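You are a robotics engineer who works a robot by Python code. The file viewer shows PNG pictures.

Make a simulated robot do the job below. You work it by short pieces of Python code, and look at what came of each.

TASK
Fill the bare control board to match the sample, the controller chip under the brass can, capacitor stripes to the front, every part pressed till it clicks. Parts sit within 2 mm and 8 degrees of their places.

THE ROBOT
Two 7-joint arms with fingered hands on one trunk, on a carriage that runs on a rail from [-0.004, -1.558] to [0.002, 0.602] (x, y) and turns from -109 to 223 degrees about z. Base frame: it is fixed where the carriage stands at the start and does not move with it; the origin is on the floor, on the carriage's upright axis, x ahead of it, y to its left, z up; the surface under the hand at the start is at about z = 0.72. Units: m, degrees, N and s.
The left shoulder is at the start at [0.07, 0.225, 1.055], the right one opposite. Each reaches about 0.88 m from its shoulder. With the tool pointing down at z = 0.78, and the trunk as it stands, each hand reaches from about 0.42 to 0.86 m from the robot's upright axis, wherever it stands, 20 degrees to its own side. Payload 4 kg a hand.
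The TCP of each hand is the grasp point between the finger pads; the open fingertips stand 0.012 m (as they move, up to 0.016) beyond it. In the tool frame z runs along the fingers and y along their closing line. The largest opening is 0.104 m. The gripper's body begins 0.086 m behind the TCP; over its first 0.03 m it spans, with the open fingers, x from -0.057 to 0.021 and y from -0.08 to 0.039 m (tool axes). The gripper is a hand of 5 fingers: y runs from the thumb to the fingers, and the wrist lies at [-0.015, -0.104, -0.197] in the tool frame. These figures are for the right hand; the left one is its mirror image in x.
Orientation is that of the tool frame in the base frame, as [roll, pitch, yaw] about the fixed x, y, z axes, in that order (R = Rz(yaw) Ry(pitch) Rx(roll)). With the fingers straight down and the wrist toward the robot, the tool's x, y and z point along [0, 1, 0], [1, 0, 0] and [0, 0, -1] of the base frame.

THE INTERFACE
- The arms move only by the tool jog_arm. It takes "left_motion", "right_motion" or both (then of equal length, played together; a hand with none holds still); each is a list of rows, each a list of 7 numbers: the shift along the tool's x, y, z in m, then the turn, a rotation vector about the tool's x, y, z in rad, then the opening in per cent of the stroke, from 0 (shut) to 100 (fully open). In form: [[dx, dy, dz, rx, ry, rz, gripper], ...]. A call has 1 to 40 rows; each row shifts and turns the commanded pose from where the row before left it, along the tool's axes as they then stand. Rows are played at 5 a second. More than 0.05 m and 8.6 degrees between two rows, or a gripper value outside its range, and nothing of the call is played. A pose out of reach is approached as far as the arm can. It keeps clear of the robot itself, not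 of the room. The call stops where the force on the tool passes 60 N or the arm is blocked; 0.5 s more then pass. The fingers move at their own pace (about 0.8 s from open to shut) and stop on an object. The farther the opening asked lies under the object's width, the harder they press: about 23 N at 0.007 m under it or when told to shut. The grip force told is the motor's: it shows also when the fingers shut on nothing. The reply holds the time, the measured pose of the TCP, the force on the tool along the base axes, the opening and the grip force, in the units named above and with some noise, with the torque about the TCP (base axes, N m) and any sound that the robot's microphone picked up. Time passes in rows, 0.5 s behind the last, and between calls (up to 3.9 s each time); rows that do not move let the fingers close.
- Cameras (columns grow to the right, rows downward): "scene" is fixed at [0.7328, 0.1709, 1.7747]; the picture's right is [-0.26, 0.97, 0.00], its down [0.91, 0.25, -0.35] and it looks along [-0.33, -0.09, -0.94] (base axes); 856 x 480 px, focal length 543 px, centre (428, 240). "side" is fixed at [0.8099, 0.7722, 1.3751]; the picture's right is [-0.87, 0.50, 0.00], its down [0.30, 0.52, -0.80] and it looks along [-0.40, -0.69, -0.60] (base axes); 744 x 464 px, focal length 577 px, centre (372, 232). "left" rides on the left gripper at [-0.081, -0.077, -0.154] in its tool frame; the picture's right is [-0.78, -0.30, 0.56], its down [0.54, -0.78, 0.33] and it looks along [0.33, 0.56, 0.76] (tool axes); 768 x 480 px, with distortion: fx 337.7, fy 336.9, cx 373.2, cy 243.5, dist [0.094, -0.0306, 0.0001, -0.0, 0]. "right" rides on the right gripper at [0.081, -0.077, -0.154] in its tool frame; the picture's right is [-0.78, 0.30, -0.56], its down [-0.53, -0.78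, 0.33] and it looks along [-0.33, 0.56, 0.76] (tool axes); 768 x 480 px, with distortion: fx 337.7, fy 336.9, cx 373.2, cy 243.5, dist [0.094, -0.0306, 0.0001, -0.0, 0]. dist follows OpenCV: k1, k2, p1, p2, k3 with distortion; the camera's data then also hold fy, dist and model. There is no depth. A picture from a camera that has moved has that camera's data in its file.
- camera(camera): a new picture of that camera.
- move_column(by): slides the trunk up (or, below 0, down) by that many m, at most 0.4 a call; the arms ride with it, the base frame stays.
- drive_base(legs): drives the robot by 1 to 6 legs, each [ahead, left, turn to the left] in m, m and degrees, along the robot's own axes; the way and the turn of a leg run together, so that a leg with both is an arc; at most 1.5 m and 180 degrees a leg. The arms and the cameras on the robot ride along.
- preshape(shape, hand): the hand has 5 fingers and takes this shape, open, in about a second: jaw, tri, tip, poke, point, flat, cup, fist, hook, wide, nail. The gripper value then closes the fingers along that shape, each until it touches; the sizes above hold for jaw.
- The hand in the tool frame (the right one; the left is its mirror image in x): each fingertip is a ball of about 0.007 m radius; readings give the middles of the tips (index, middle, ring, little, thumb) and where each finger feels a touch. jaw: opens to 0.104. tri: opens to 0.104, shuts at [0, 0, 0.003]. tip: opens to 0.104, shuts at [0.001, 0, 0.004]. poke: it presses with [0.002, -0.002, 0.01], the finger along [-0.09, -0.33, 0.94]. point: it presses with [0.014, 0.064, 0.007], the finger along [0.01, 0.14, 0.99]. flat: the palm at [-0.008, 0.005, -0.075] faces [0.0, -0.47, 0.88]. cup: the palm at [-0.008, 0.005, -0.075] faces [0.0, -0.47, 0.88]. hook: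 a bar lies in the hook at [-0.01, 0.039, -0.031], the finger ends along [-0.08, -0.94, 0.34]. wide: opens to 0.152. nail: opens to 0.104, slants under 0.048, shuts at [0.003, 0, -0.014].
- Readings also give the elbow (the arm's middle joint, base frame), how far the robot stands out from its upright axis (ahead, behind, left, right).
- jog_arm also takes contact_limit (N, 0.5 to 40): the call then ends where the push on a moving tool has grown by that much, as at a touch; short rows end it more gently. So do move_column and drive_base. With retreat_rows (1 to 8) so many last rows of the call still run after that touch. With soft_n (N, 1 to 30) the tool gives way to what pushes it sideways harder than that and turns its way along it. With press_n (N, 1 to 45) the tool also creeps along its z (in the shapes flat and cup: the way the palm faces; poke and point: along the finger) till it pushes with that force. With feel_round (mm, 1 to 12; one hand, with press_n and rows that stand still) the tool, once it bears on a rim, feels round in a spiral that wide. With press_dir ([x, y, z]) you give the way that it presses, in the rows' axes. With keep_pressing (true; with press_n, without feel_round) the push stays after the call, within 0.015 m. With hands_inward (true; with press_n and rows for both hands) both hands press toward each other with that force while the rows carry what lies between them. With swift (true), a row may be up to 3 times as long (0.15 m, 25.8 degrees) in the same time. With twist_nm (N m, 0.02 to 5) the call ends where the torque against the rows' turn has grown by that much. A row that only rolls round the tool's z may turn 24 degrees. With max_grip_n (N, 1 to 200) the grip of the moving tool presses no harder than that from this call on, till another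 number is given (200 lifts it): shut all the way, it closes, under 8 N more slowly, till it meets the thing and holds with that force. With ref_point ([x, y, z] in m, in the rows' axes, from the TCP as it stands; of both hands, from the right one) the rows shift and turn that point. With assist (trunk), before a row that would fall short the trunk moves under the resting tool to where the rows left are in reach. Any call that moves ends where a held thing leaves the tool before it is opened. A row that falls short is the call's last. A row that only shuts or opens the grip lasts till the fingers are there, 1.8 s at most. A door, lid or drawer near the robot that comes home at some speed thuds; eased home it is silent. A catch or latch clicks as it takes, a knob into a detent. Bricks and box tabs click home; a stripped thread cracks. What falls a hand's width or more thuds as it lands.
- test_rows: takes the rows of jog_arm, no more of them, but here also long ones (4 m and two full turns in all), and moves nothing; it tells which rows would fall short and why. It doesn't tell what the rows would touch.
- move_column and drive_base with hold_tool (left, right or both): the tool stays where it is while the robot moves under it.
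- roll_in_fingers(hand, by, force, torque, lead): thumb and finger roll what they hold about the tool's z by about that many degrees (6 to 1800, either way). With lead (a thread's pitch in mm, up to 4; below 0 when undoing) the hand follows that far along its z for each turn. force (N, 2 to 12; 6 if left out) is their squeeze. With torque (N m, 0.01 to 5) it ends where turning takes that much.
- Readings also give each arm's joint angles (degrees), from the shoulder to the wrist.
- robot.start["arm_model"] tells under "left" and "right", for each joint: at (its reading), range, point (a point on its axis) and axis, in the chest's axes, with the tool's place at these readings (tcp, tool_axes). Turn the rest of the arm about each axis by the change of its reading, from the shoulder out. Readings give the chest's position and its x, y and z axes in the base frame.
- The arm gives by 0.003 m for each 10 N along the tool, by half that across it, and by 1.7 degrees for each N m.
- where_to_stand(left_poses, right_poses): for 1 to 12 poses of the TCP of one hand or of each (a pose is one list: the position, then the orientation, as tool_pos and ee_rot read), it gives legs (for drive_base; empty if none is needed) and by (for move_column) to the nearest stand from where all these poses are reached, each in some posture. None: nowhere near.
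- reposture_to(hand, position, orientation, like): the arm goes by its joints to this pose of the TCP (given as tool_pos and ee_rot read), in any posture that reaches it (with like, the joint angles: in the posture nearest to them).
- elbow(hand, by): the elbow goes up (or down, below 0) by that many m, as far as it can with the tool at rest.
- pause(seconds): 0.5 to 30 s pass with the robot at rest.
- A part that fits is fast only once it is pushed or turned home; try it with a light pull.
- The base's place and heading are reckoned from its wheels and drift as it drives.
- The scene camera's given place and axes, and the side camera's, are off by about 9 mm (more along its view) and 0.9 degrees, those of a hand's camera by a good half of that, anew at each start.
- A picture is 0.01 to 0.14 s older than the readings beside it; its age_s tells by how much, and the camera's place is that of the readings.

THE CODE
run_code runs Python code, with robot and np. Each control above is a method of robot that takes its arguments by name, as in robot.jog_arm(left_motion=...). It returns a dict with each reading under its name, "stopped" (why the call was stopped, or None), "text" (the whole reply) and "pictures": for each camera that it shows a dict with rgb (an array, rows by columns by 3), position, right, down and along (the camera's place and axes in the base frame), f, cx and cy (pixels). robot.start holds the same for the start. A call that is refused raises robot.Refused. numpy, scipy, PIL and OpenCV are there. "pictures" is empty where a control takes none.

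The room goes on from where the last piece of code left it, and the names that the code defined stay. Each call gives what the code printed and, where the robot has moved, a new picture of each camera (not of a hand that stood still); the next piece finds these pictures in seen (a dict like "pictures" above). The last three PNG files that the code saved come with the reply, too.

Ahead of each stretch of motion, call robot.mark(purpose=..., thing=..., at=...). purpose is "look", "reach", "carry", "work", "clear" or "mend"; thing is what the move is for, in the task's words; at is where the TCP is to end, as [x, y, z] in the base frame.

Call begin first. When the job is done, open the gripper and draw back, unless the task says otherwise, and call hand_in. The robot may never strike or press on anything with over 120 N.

Request:
begin()

```text
The code runs in /workdir/runs/start0.
t: 0.0
left_tool_pos: [0.3748, 0.4435, 0.9592]
left_ee_rot: [180.0, 0.0, 89.9]
left_ft_force: [-0.9, -0.4, -0.5]
left_ft_torque: [0.0, 0.02, 0.04]
left_gripper_width: 0.1036
left_grasp_force: 0.1
left_shape: jaw
left_fingertips: [[-0.0058, 0.0587, 0.0036], [0.0111, 0.059, 0.0044], [0.0281, 0.0597, 0.0001], [0.0425, 0.0575, -0.0184], [0.0008, -0.059, 0.0021]]
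left_joint angles: [-27.9, 70.0, 62.8, 128.4, 81.3, -92.5, 20.2]
left_elbow: [0.0317, 0.5494, 0.9635]
right_tool_pos: [0.5195, 0.0376, 1.0317]
right_ee_rot: [179.9, 0.0, 90.0]
right_ft_force: [-0.1, 0.0, 0.4]
right_ft_torque: [0.0, 0.0, -0.03]
right_gripper_width: 0.1032
right_grasp_force: 0.1
right_shape: jaw
right_fingertips: [[0.0061, 0.058, 0.0029], [-0.0114, 0.059, 0.0037], [-0.0286, 0.0584, 0.0001], [-0.0432, 0.0569, -0.0197], [-0.0005, -0.0587, 0.002]]
right_joint angles: [109.8, 14.5, -82.2, 99.1, -105.9, 95.8, -97.4]
right_elbow: [0.3824, -0.2925, 1.1683]
trunk travel left (down, up): [-0.55, 0.39]
robot x, y, heading: [0.0028, 0.0016, -0.2]
stands out: [0.596, 0.228, 0.822, 1.779]
chest position: [-0.0003, -0.0, 1.0556]
chest axes: [[1.0, 0.0, 0.0], [0.0, 1.0, 0.0], [0.0, 0.0, 1.0]]
at 0 s; pictures: scene, right, left, side
```

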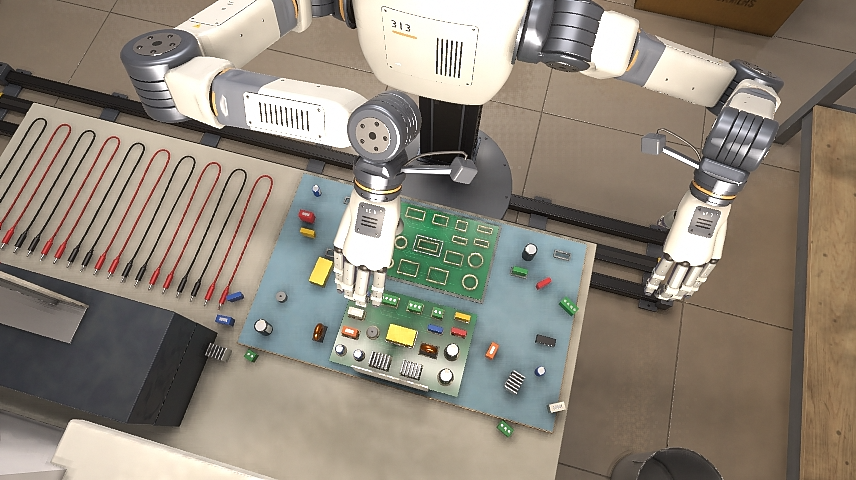

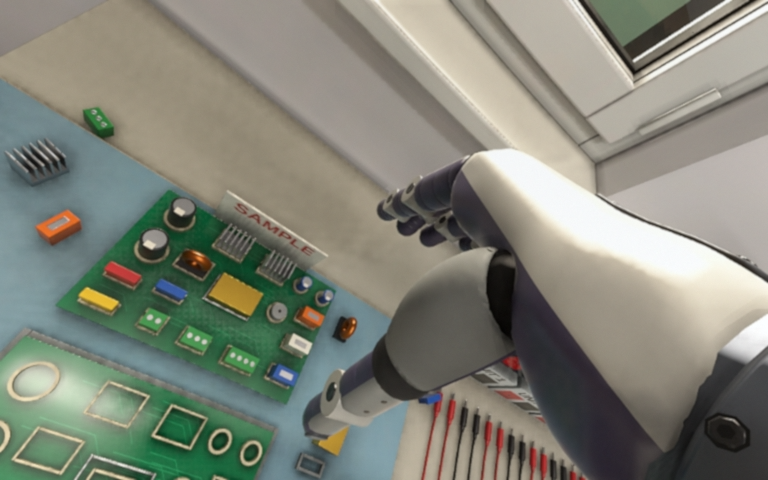

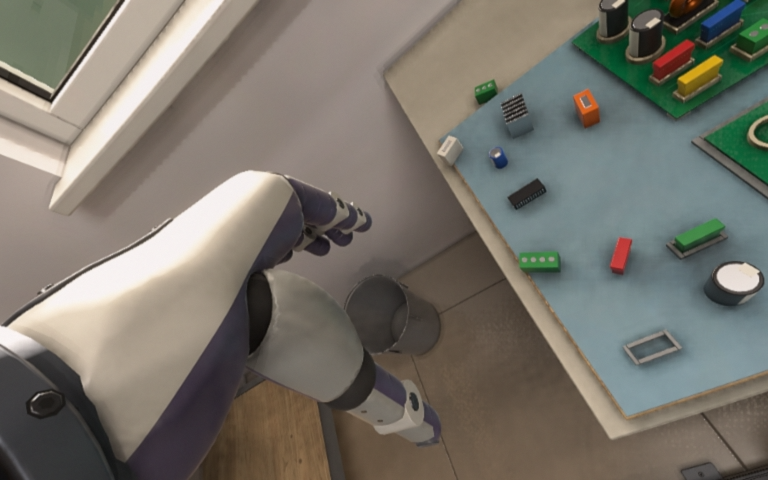

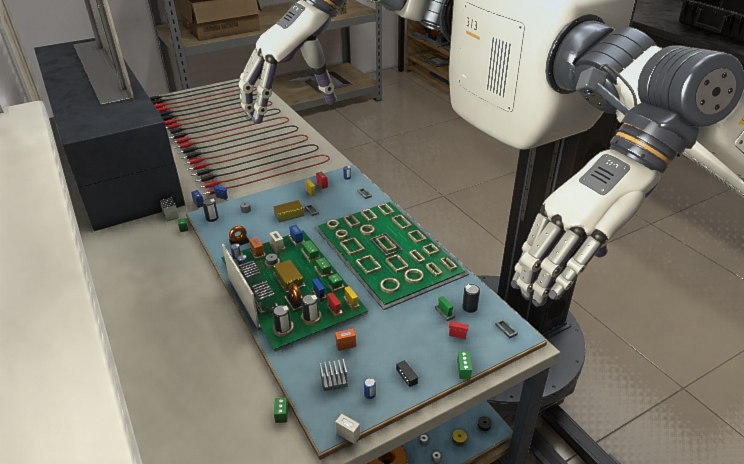

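```python
import numpy as np, cv2, os
from PIL import Image
print(os.getcwd())
S=robot.start
print(S.keys())
for k,v in S['pictures'].items():
    print(k,{a:(b if a!='rgb' else b.shape) for a,b in v.items()})
    Image.fromarray(v['rgb']).save(f'start_{k}.png')
def crop(img,x0,y0,x1,y1,s,name):
    im=Image.fromarray(img[y0:y1,x0:x1]).resize((int((x1-x0)*s),int((y1-y0)*s)),Image.LANCZOS); im.save(name); return im
P0=S['pictures']
crop(P0['scene']['rgb'],190,160,610,450,3.5,'a.png')
crop(P0['side']['rgb'],140,150,570,464,3.5,'b.png')
crop(P0['right']['rgb'],0,90,460,480,3,'c.png')
print(S['arm_model'])
```

```text
/workdir/runs/start0
dict_keys(['stopped', 'text', 't', 'left_tool_pos', 'left_ee_rot', 'left_ft_force', 'left_ft_torque', 'left_gripper_width', 'left_grasp_force', 'left_shape', 'left_fingertips', 'left_joint angles', 'left_elbow', 'right_tool_pos', 'right_ee_rot', 'right_ft_force', 'right_ft_torque', 'right_gripper_width', 'right_grasp_force', 'right_shape', 'right_fingertips', 'right_joint angles', 'right_elbow', 'trunk travel left (down, up)', 'robot x, y, heading', 'stands out', 'chest position', 'chest axes', 'pictures', 'arm_model'])
scene {'position': array([0.7328, 0.1709, 1.7747]), 'right': array([-0.2614,  0.9652,  0.    ]), 'down': array([ 0.9054,  0.2452, -0.3465]), 'along': array([-0.3345, -0.0906, -0.938 ]), 'f': 542.6, 'cx': 428.0, 'cy': 240.0, 'age_s': 0.098, 'rgb': (480, 856, 3)}
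right {'position': array([0.4428, 0.1192, 1.1846]), 'right': array([ 0.2954, -0.7757,  0.5576]), 'down': array([-0.777 , -0.5347, -0.3322]), 'along': array([ 0.556 , -0.3352, -0.7607]), 'f': 337.7, 'cx': 373.2, 'cy': 243.5, 'fy': 336.9, 'dist': array([ 0.094 , -0.0306,  0.0001, -0.    ,  0.    ]), 'model': 'radial', 'age_s': 0.031, 'rgb': (480, 768, 3)}
left {'position': array([0.2966, 0.3624, 1.1146]), 'right': array([-0.2958, -0.7747, -0.5588]), 'down': array([-0.7759,  0.5362, -0.3326]), 'along': array([ 0.5573,  0.3352, -0.7596]), 'f': 337.7, 'cx': 373.2, 'cy': 243.5, 'fy': 336.9, 'dist': array([ 0.094 , -0.0306,  0.0001, -0.    ,  0.    ]), 'model': 'radial', 'age_s': 0.027, 'rgb': (480, 768, 3)}
side {'position': array([0.8099, 0.7722, 1.3751]), 'right': array([-0.8661,  0.4999,  0.    ]), 'down': array([ 0.2997,  0.5192, -0.8004]), 'along': array([-0.4001, -0.6932, -0.5995]), 'f': 576.8, 'cx': 372.0, 'cy': 232.0, 'age_s': 0.094, 'rgb': (464, 744, 3)}
{'left': {'at': [-27.91, 69.99, 62.82, 128.43, 81.33, -92.51, 20.18], 'range': [[-66.0, 170.0], [-23.0, 147.0], [-147.0, 147.0], [2.0, 144.0], [-164.0, 164.0], [-115.0, 115.0], [-172.0, 172.0]], 'point': [[0.07, 0.155, 0.0], [0.07, 0.225, 0.0], [0.0536, 0.3208, -0.0308], [0.0314, 0.5506, -0.0923], [0.1127, 0.5337, -0.0292], [0.2699, 0.4585, 0.1012], [0.303, 0.4585, 0.0573]], 'axis': [[0.0, -1.0, 0.0], [0.8837, 0.0, -0.4681], [0.1602, -0.9396, 0.3024], [0.5852, -0.1563, -0.7957], [-0.7223, 0.3456, -0.5991], [-0.2761, -0.9383, -0.2083], [-0.6018, -0.0002, 0.7987]], 'slides': [False, False, False, False, False, False, False], 'tcp': [0.3743, 0.4436, -0.0961], 'tool_axes': [[0.0007, 1.0, 0.0008], [1.0, -0.0007, 0.0], [0.0, 0.0008, -1.0]]}, 'right': {'at': [109.85, 14.51, -82.17, 99.1, -105.92, 95.82, -97.37], 'range': [[-66.0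, 170.0], [-23.0, 147.0], [-147.0, 147.0], [2.0, 144.0], [-164.0, 164.0], [-115.0, 115.0], [-172.0, 172.0]], 'point': [[0.07, -0.155, 0.0], [0.07, -0.225, 0.0], [0.1629, -0.2506, 0.0335], [0.3833, -0.291, 0.116], [0.4061, -0.1919, 0.1393], [0.415, 0.0228, 0.1737], [0.4481, 0.0228, 0.1297]], 'axis': [[0.0, -1.0, 0.0], [0.3396, 0.0, -0.9406], [0.9106, -0.2506, 0.3287], [-0.3685, -0.1318, 0.9202], [0.0409, 0.9866, 0.1577], [-0.792, 0.1283, -0.5969], [0.6018, -0.0001, -0.7986]], 'slides': [False, False, False, False, False, False, False], 'tcp': [0.5195, 0.0378, -0.0236], 'tool_axes': [[0.0001, 1.0, 0.0], [1.0, -0.0001, 0.0], [0.0, 0.0, -1.0]]}}
at 0 s; pictures: a.png, b.png, c.png
```

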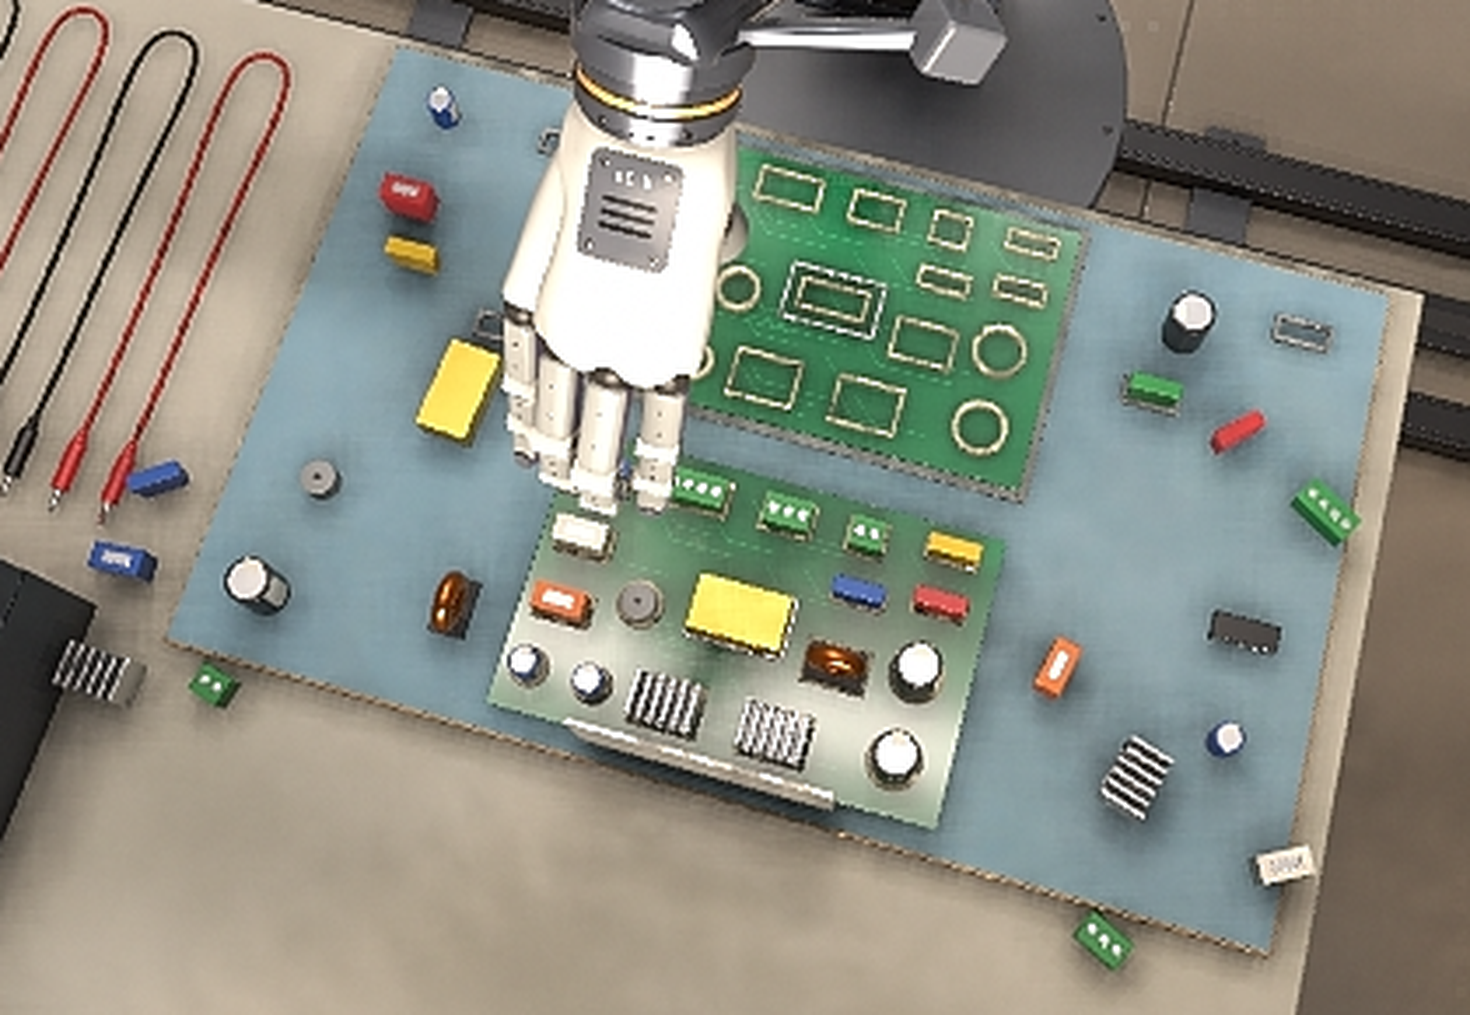

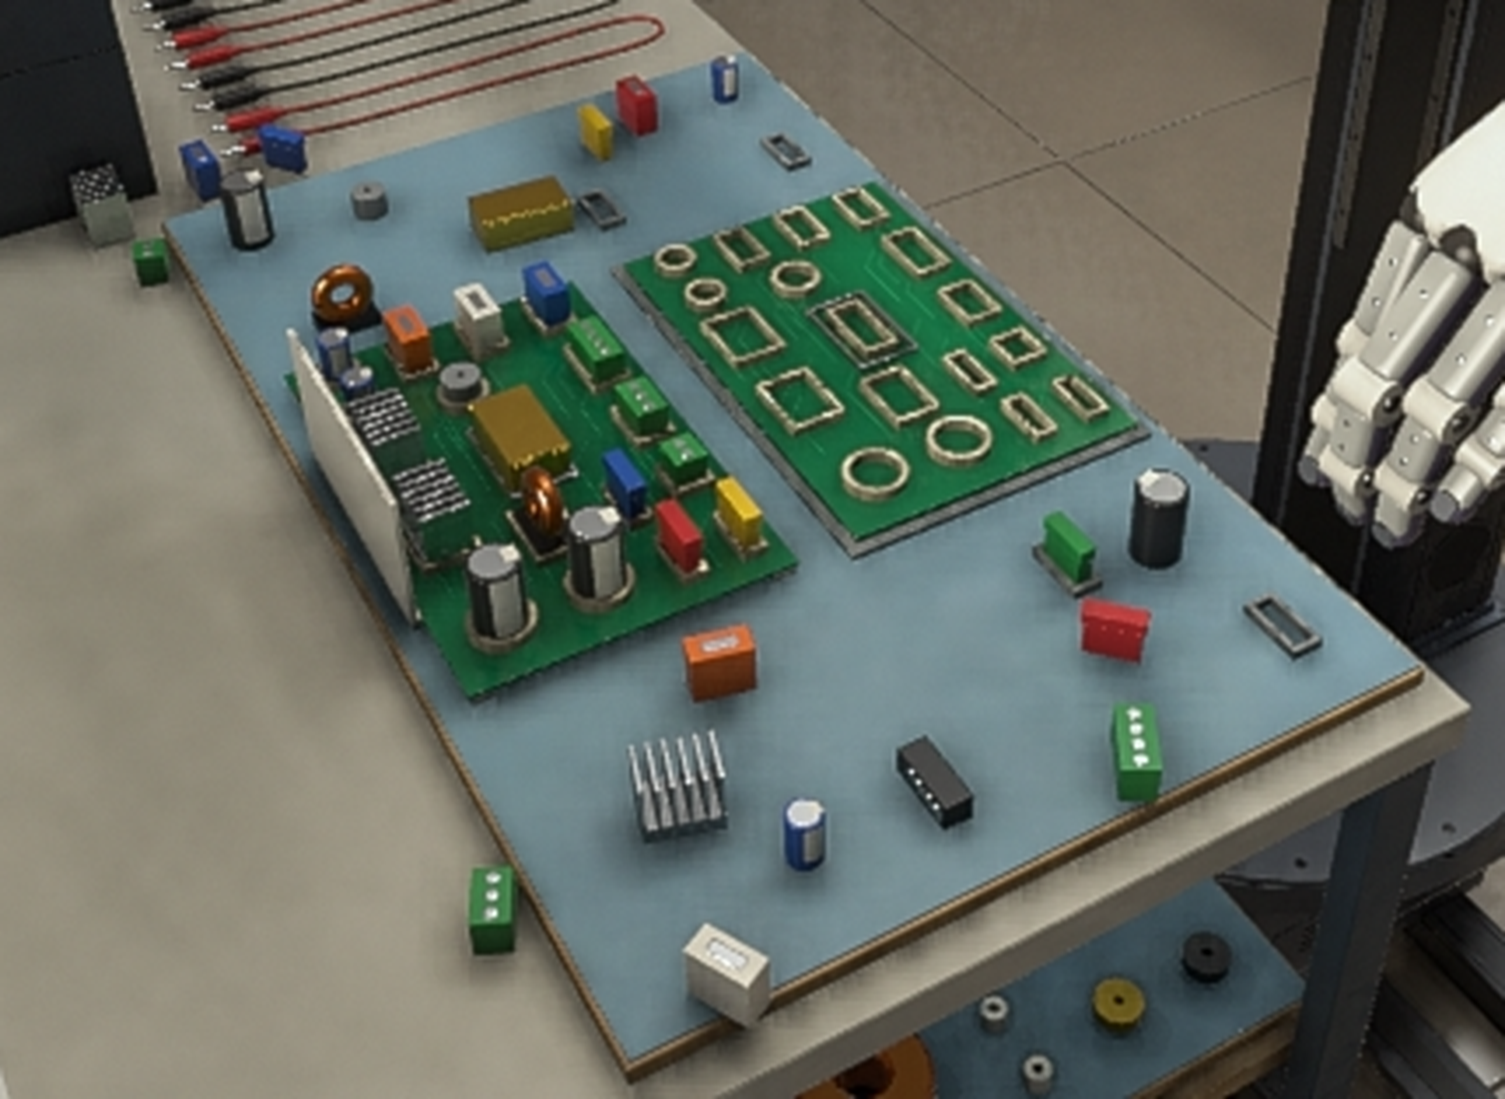

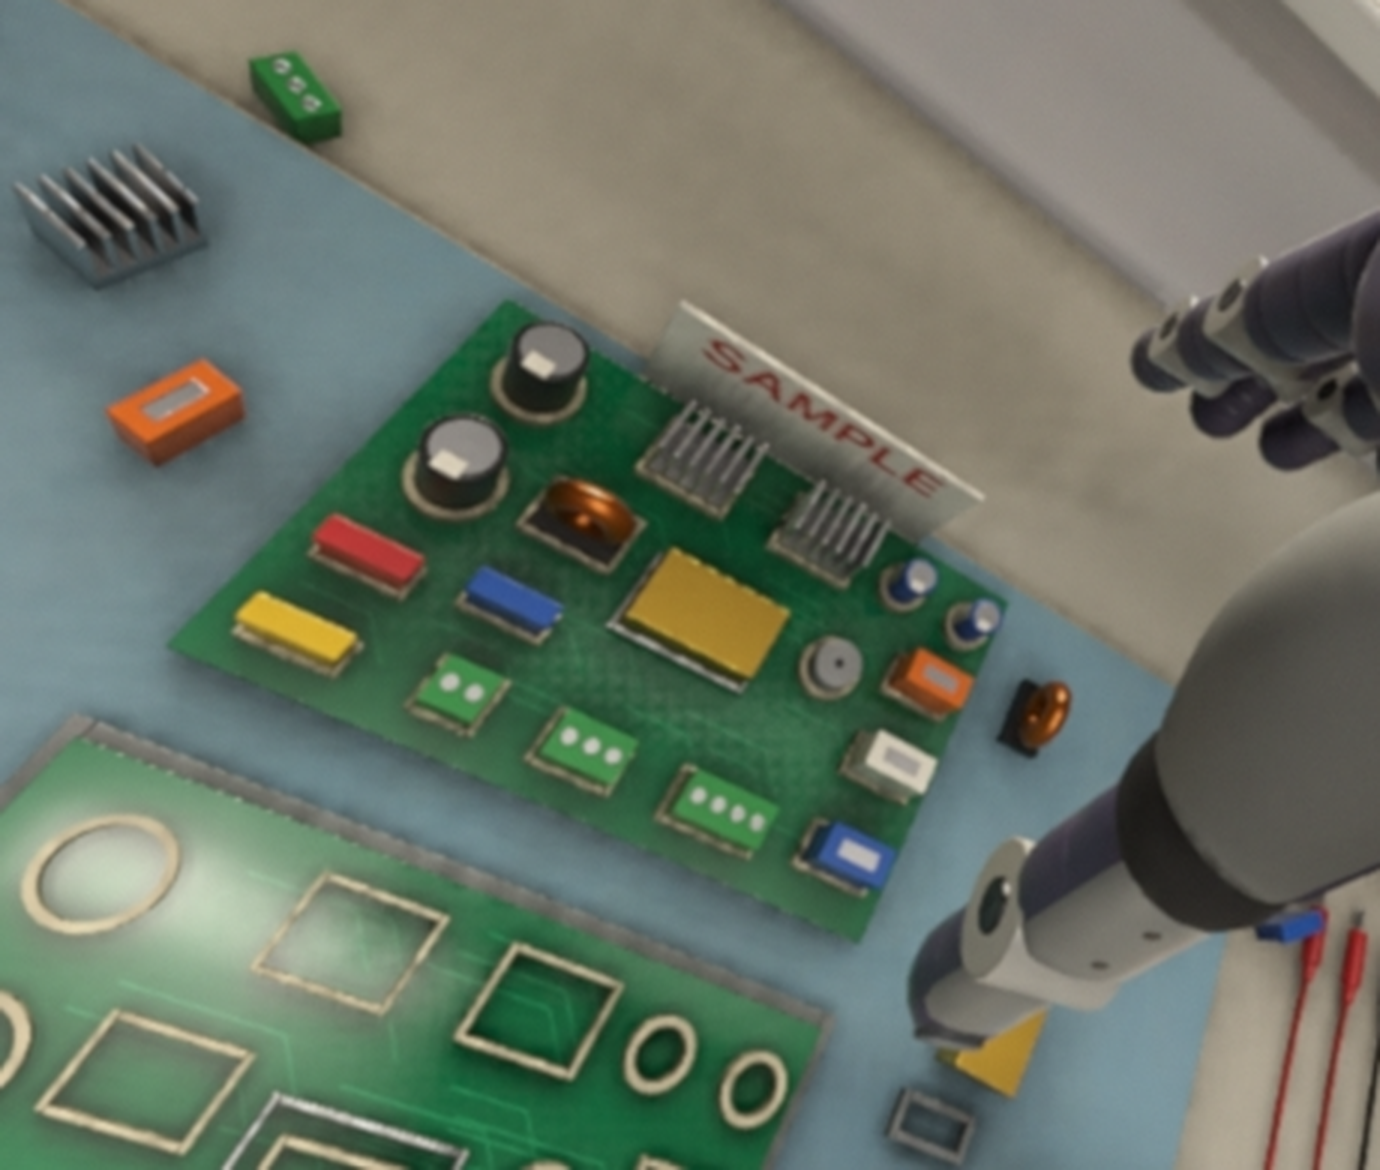

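```python
import pickle,time
def grab(cam,n=6):
    ims=[];ps=[]
    for i in range(n):
        r=robot.camera(camera=cam); p=r['pictures'][cam]; ims.append(p['rgb'].astype(np.float32)); ps.append(p)
    p=dict(ps[-1]); p['rgb']=np.clip(np.mean(ims,0)+.5,0,255).astype(np.uint8); p['f32']=np.mean(ims,0)
    for k in ['position','right','down','along']: p[k]=np.mean([q[k] for q in ps],0)
    p['spread']=np.std([q['position'] for q in ps],0); p['noise']=np.std(ims,0).mean(); p['r']={k:v for k,v in r.items() if k!='pictures'}
    return p
t0=time.time()
V={}
for c in ['scene','side','left','right']:
    V[c+'0']=grab(c,6); print(c,V[c+'0']['spread'],V[c+'0']['noise'],time.time()-t0)
print(V['right0']['r'])
crop(V['scene0']['rgb'],190,160,610,450,3.5,'a.png')
crop(V['left0']['rgb'],420,0,768,450,3,'b.png')
```

```text
scene [0.00000000e+00 2.77555756e-17 0.00000000e+00] 0.6905436 8.591496229171753
side [0.00000000e+00 1.11022302e-16 0.00000000e+00] 0.663534 12.421331405639648
left [0. 0. 0.] 4.2854433 17.300897359848022
right [0.00000000e+00 1.38777878e-17 2.22044605e-16] 4.336824 21.966992378234863
{'stopped': None, 'text': 'taken', 'taken': ''}
at 0 s; pictures: a.png, b.png
```

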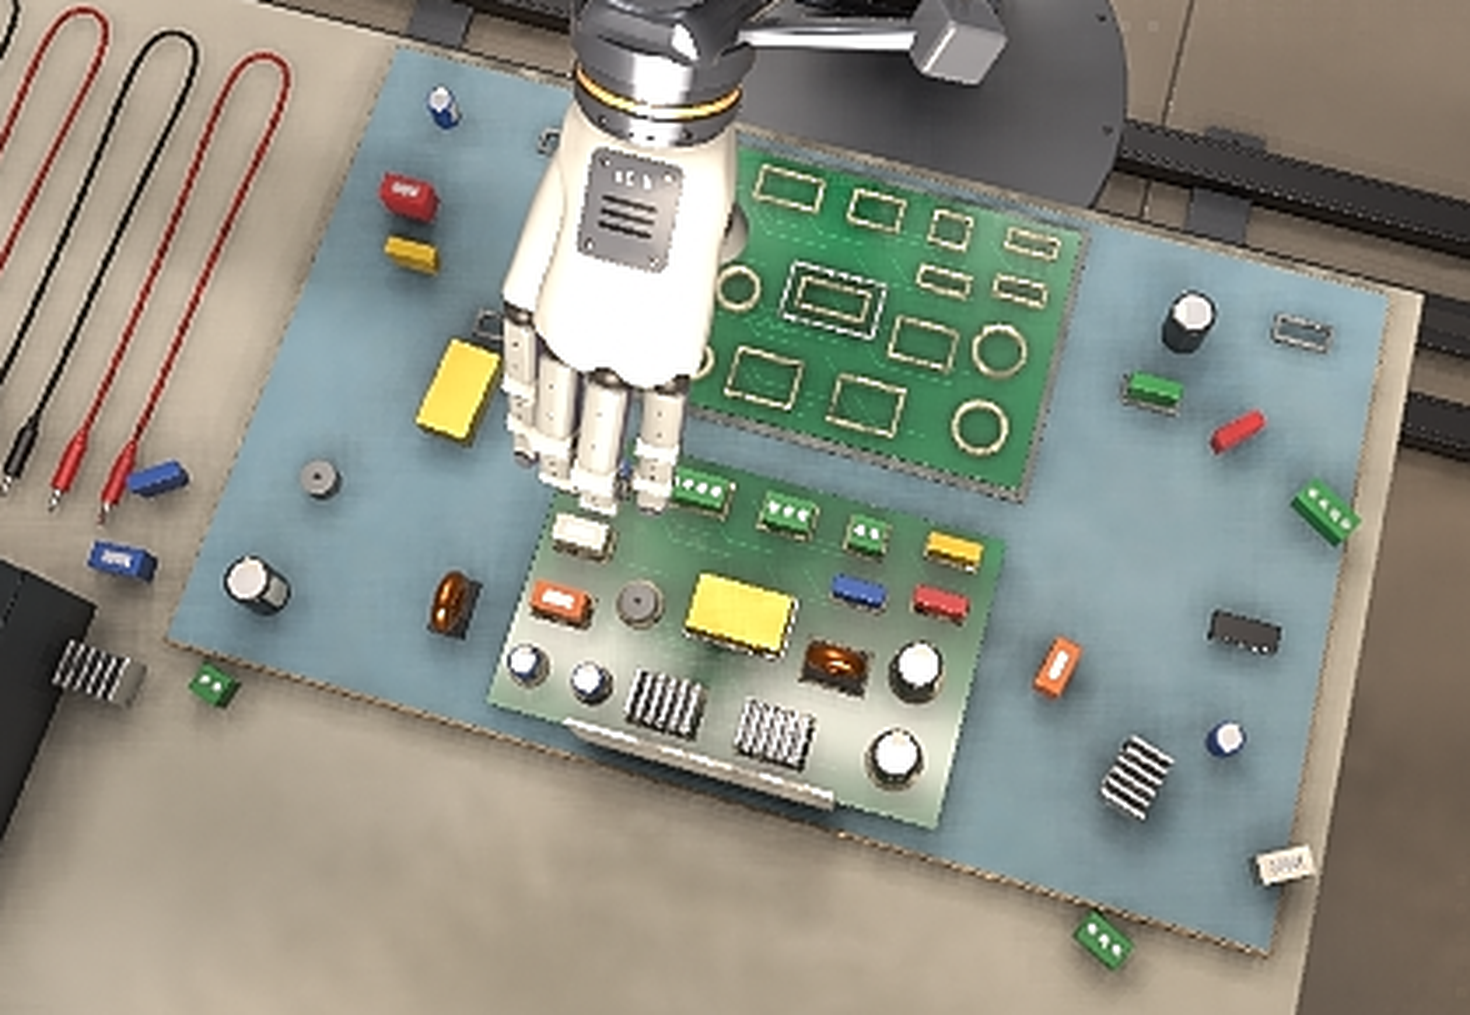

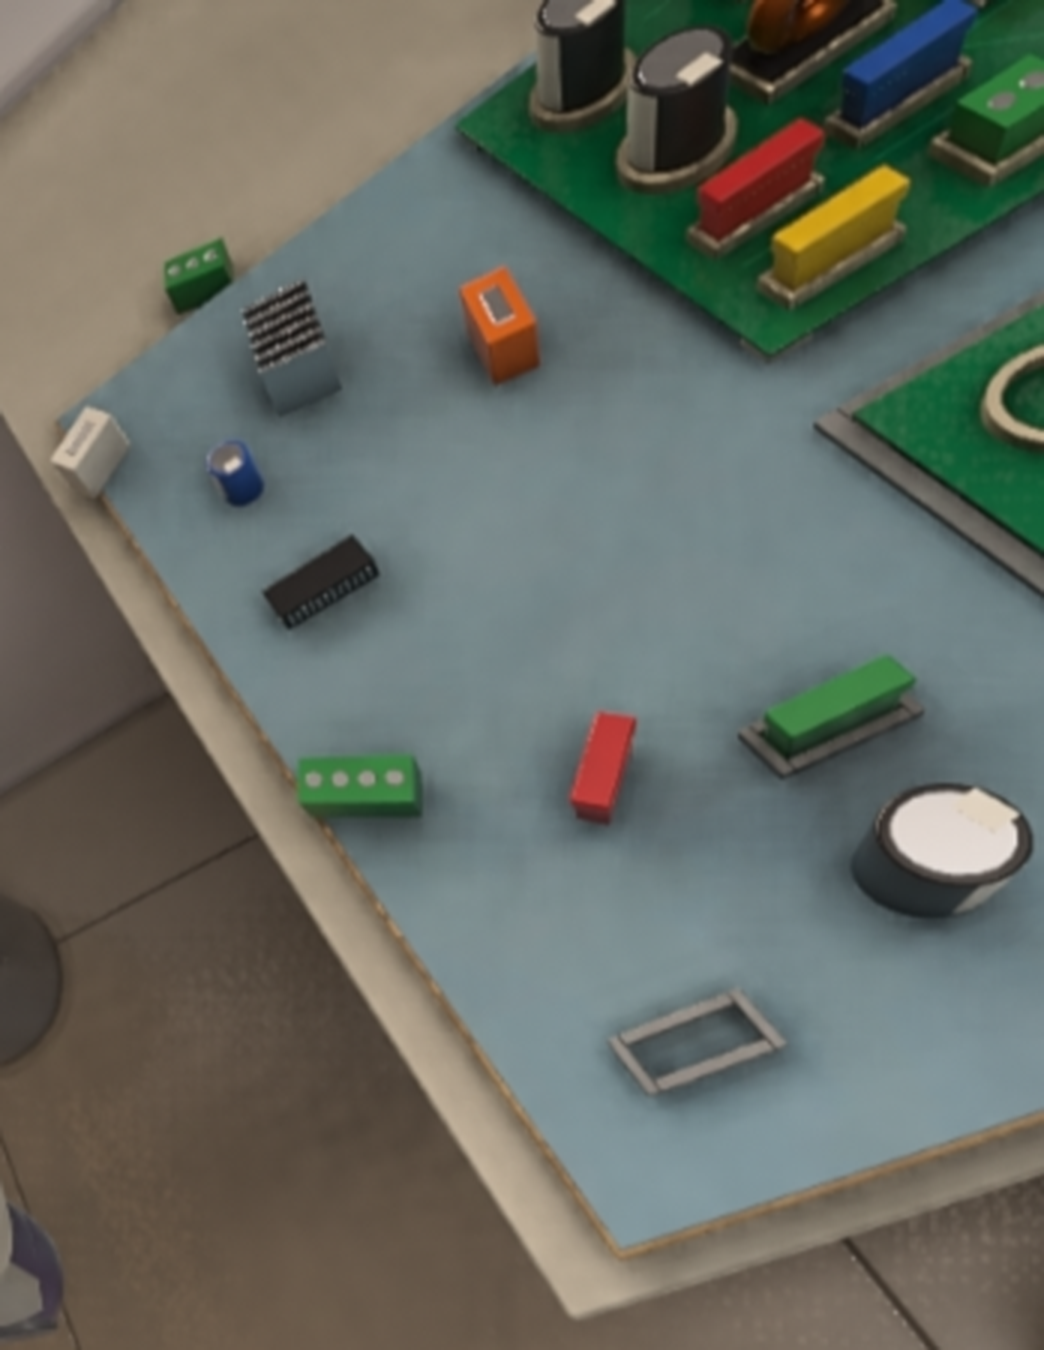

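```python
from scipy.spatial.transform import Rotation as Rot
from scipy.optimize import least_squares
def camR(p):
    R=np.stack([p['right'],p['down'],p['along']],1); u,s,vt=np.linalg.svd(R); return u@vt
def proj(p,X):
    X=np.asarray(X,float); Y=(X-p['position'])@camR(p)
    x=Y[...,0]/Y[...,2]; y=Y[...,1]/Y[...,2]
    if 'dist' in p:
        k1,k2,p1,p2,k3=p['dist']; r2=x*x+y*y; r2c=np.minimum(r2,2.6); d=1+k1*r2c+k2*r2c*r2c
        x,y=x*d+2*p1*x*y+p2*(r2+2*x*x), y*d+p1*(r2+2*y*y)+2*p2*x*y
    return np.stack([p['f']*x+p['cx'],p.get('fy',p['f'])*y+p['cy']],-1)
def ray(p,uv):
    uv=np.asarray(uv,float); x=(uv[...,0]-p['cx'])/p['f']; y=(uv[...,1]-p['cy'])/p.get('fy',p['f'])
    if 'dist' in p:
        k1,k2,p1,p2,k3=p['dist']; x0,y0=x.copy(),y.copy()
        for i in range(30):
            r2=x*x+y*y; d=1+k1*r2+k2*r2*r2
            x,y=(x0-2*p1*x*y-p2*(r2+2*x*x))/d,(y0-p1*(r2+2*y*y)-2*p2*x*y)/d
    d=np.stack([x,y,np.ones_like(x)],-1)@camR(p).T
    return d/np.linalg.norm(d,axis=-1,keepdims=True)
def back(p,uv,z):
    d=ray(p,uv); t=(z-p['position'][2])/d[...,2]; return p['position']+d*t[...,None]
def tri(obs):
    A=np.zeros((3,3));b=np.zeros(3)
    for p,uv in obs:
        d=ray(p,uv); M=np.eye(3)-np.outer(d,d); A+=M; b+=M@p['position']
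    X=np.linalg.solve(A,b); return X,[np.round(proj(p,X)-np.array(uv),1) for p,uv in obs]
def ortho(p,z,x0,x1,y0,y1,res,grid=0.05,src='rgb'):
    # picture: up = +x, left = +y (robot's view)
    xs=np.arange(x1,x0,-res); ys=np.arange(y1,y0,-res)
    X,Y=np.meshgrid(xs,ys,indexing='ij'); W=np.stack([X,Y,np.full_like(X,z)],-1)
    uv=proj(p,W).astype(np.float32); front=((W-p['position'])@p['along'])>0.02
    uv[~front]=-100
    im=cv2.remap(p[src],uv[...,0],uv[...,1],cv2.INTER_CUBIC)
    if grid:
        im=im.copy()
        for x in np.arange(np.ceil(x0/grid)*grid,x1,grid):
            r=int(round((x1-x)/res)); cv2.putText(im,f'{x:.3f}',(0,r+4),0,0.45,(255,255,0),1)
            for y in np.arange(np.ceil(y0/grid)*grid,y1,grid):
                c=int(round((y1-y)/res)); cv2.drawMarker(im,(c,r),(255,0,255),cv2.MARKER_CROSS,7,1)
        for y in np.arange(np.ceil(y0/grid)*grid,y1,grid):
            c=int(round((y1-y)/res)); cv2.putText(im,f'{y:.3f}',(c-20,12),0,0.45,(255,255,0),1)
    return im
def save(im,n): Image.fromarray(np.clip(im,0,255).astype(np.uint8)).save(n)
save(ortho(V['scene0'],0.73,0.2,0.68,-0.42,0.42,0.0005),'a.png')
save(ortho(V['side0'],0.73,0.2,0.68,-0.42,0.42,0.0005),'b.png')
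a=ortho(V['right0'],0.73,0.2,0.68,-0.42,0.42,0.0005); b=ortho(V['left0'],0.73,0.2,0.68,-0.42,0.42,0.0005)
save(np.vstack([a,b]),'c.png')
```

```text
at 0 s; pictures: a.png, b.png, c.png
```

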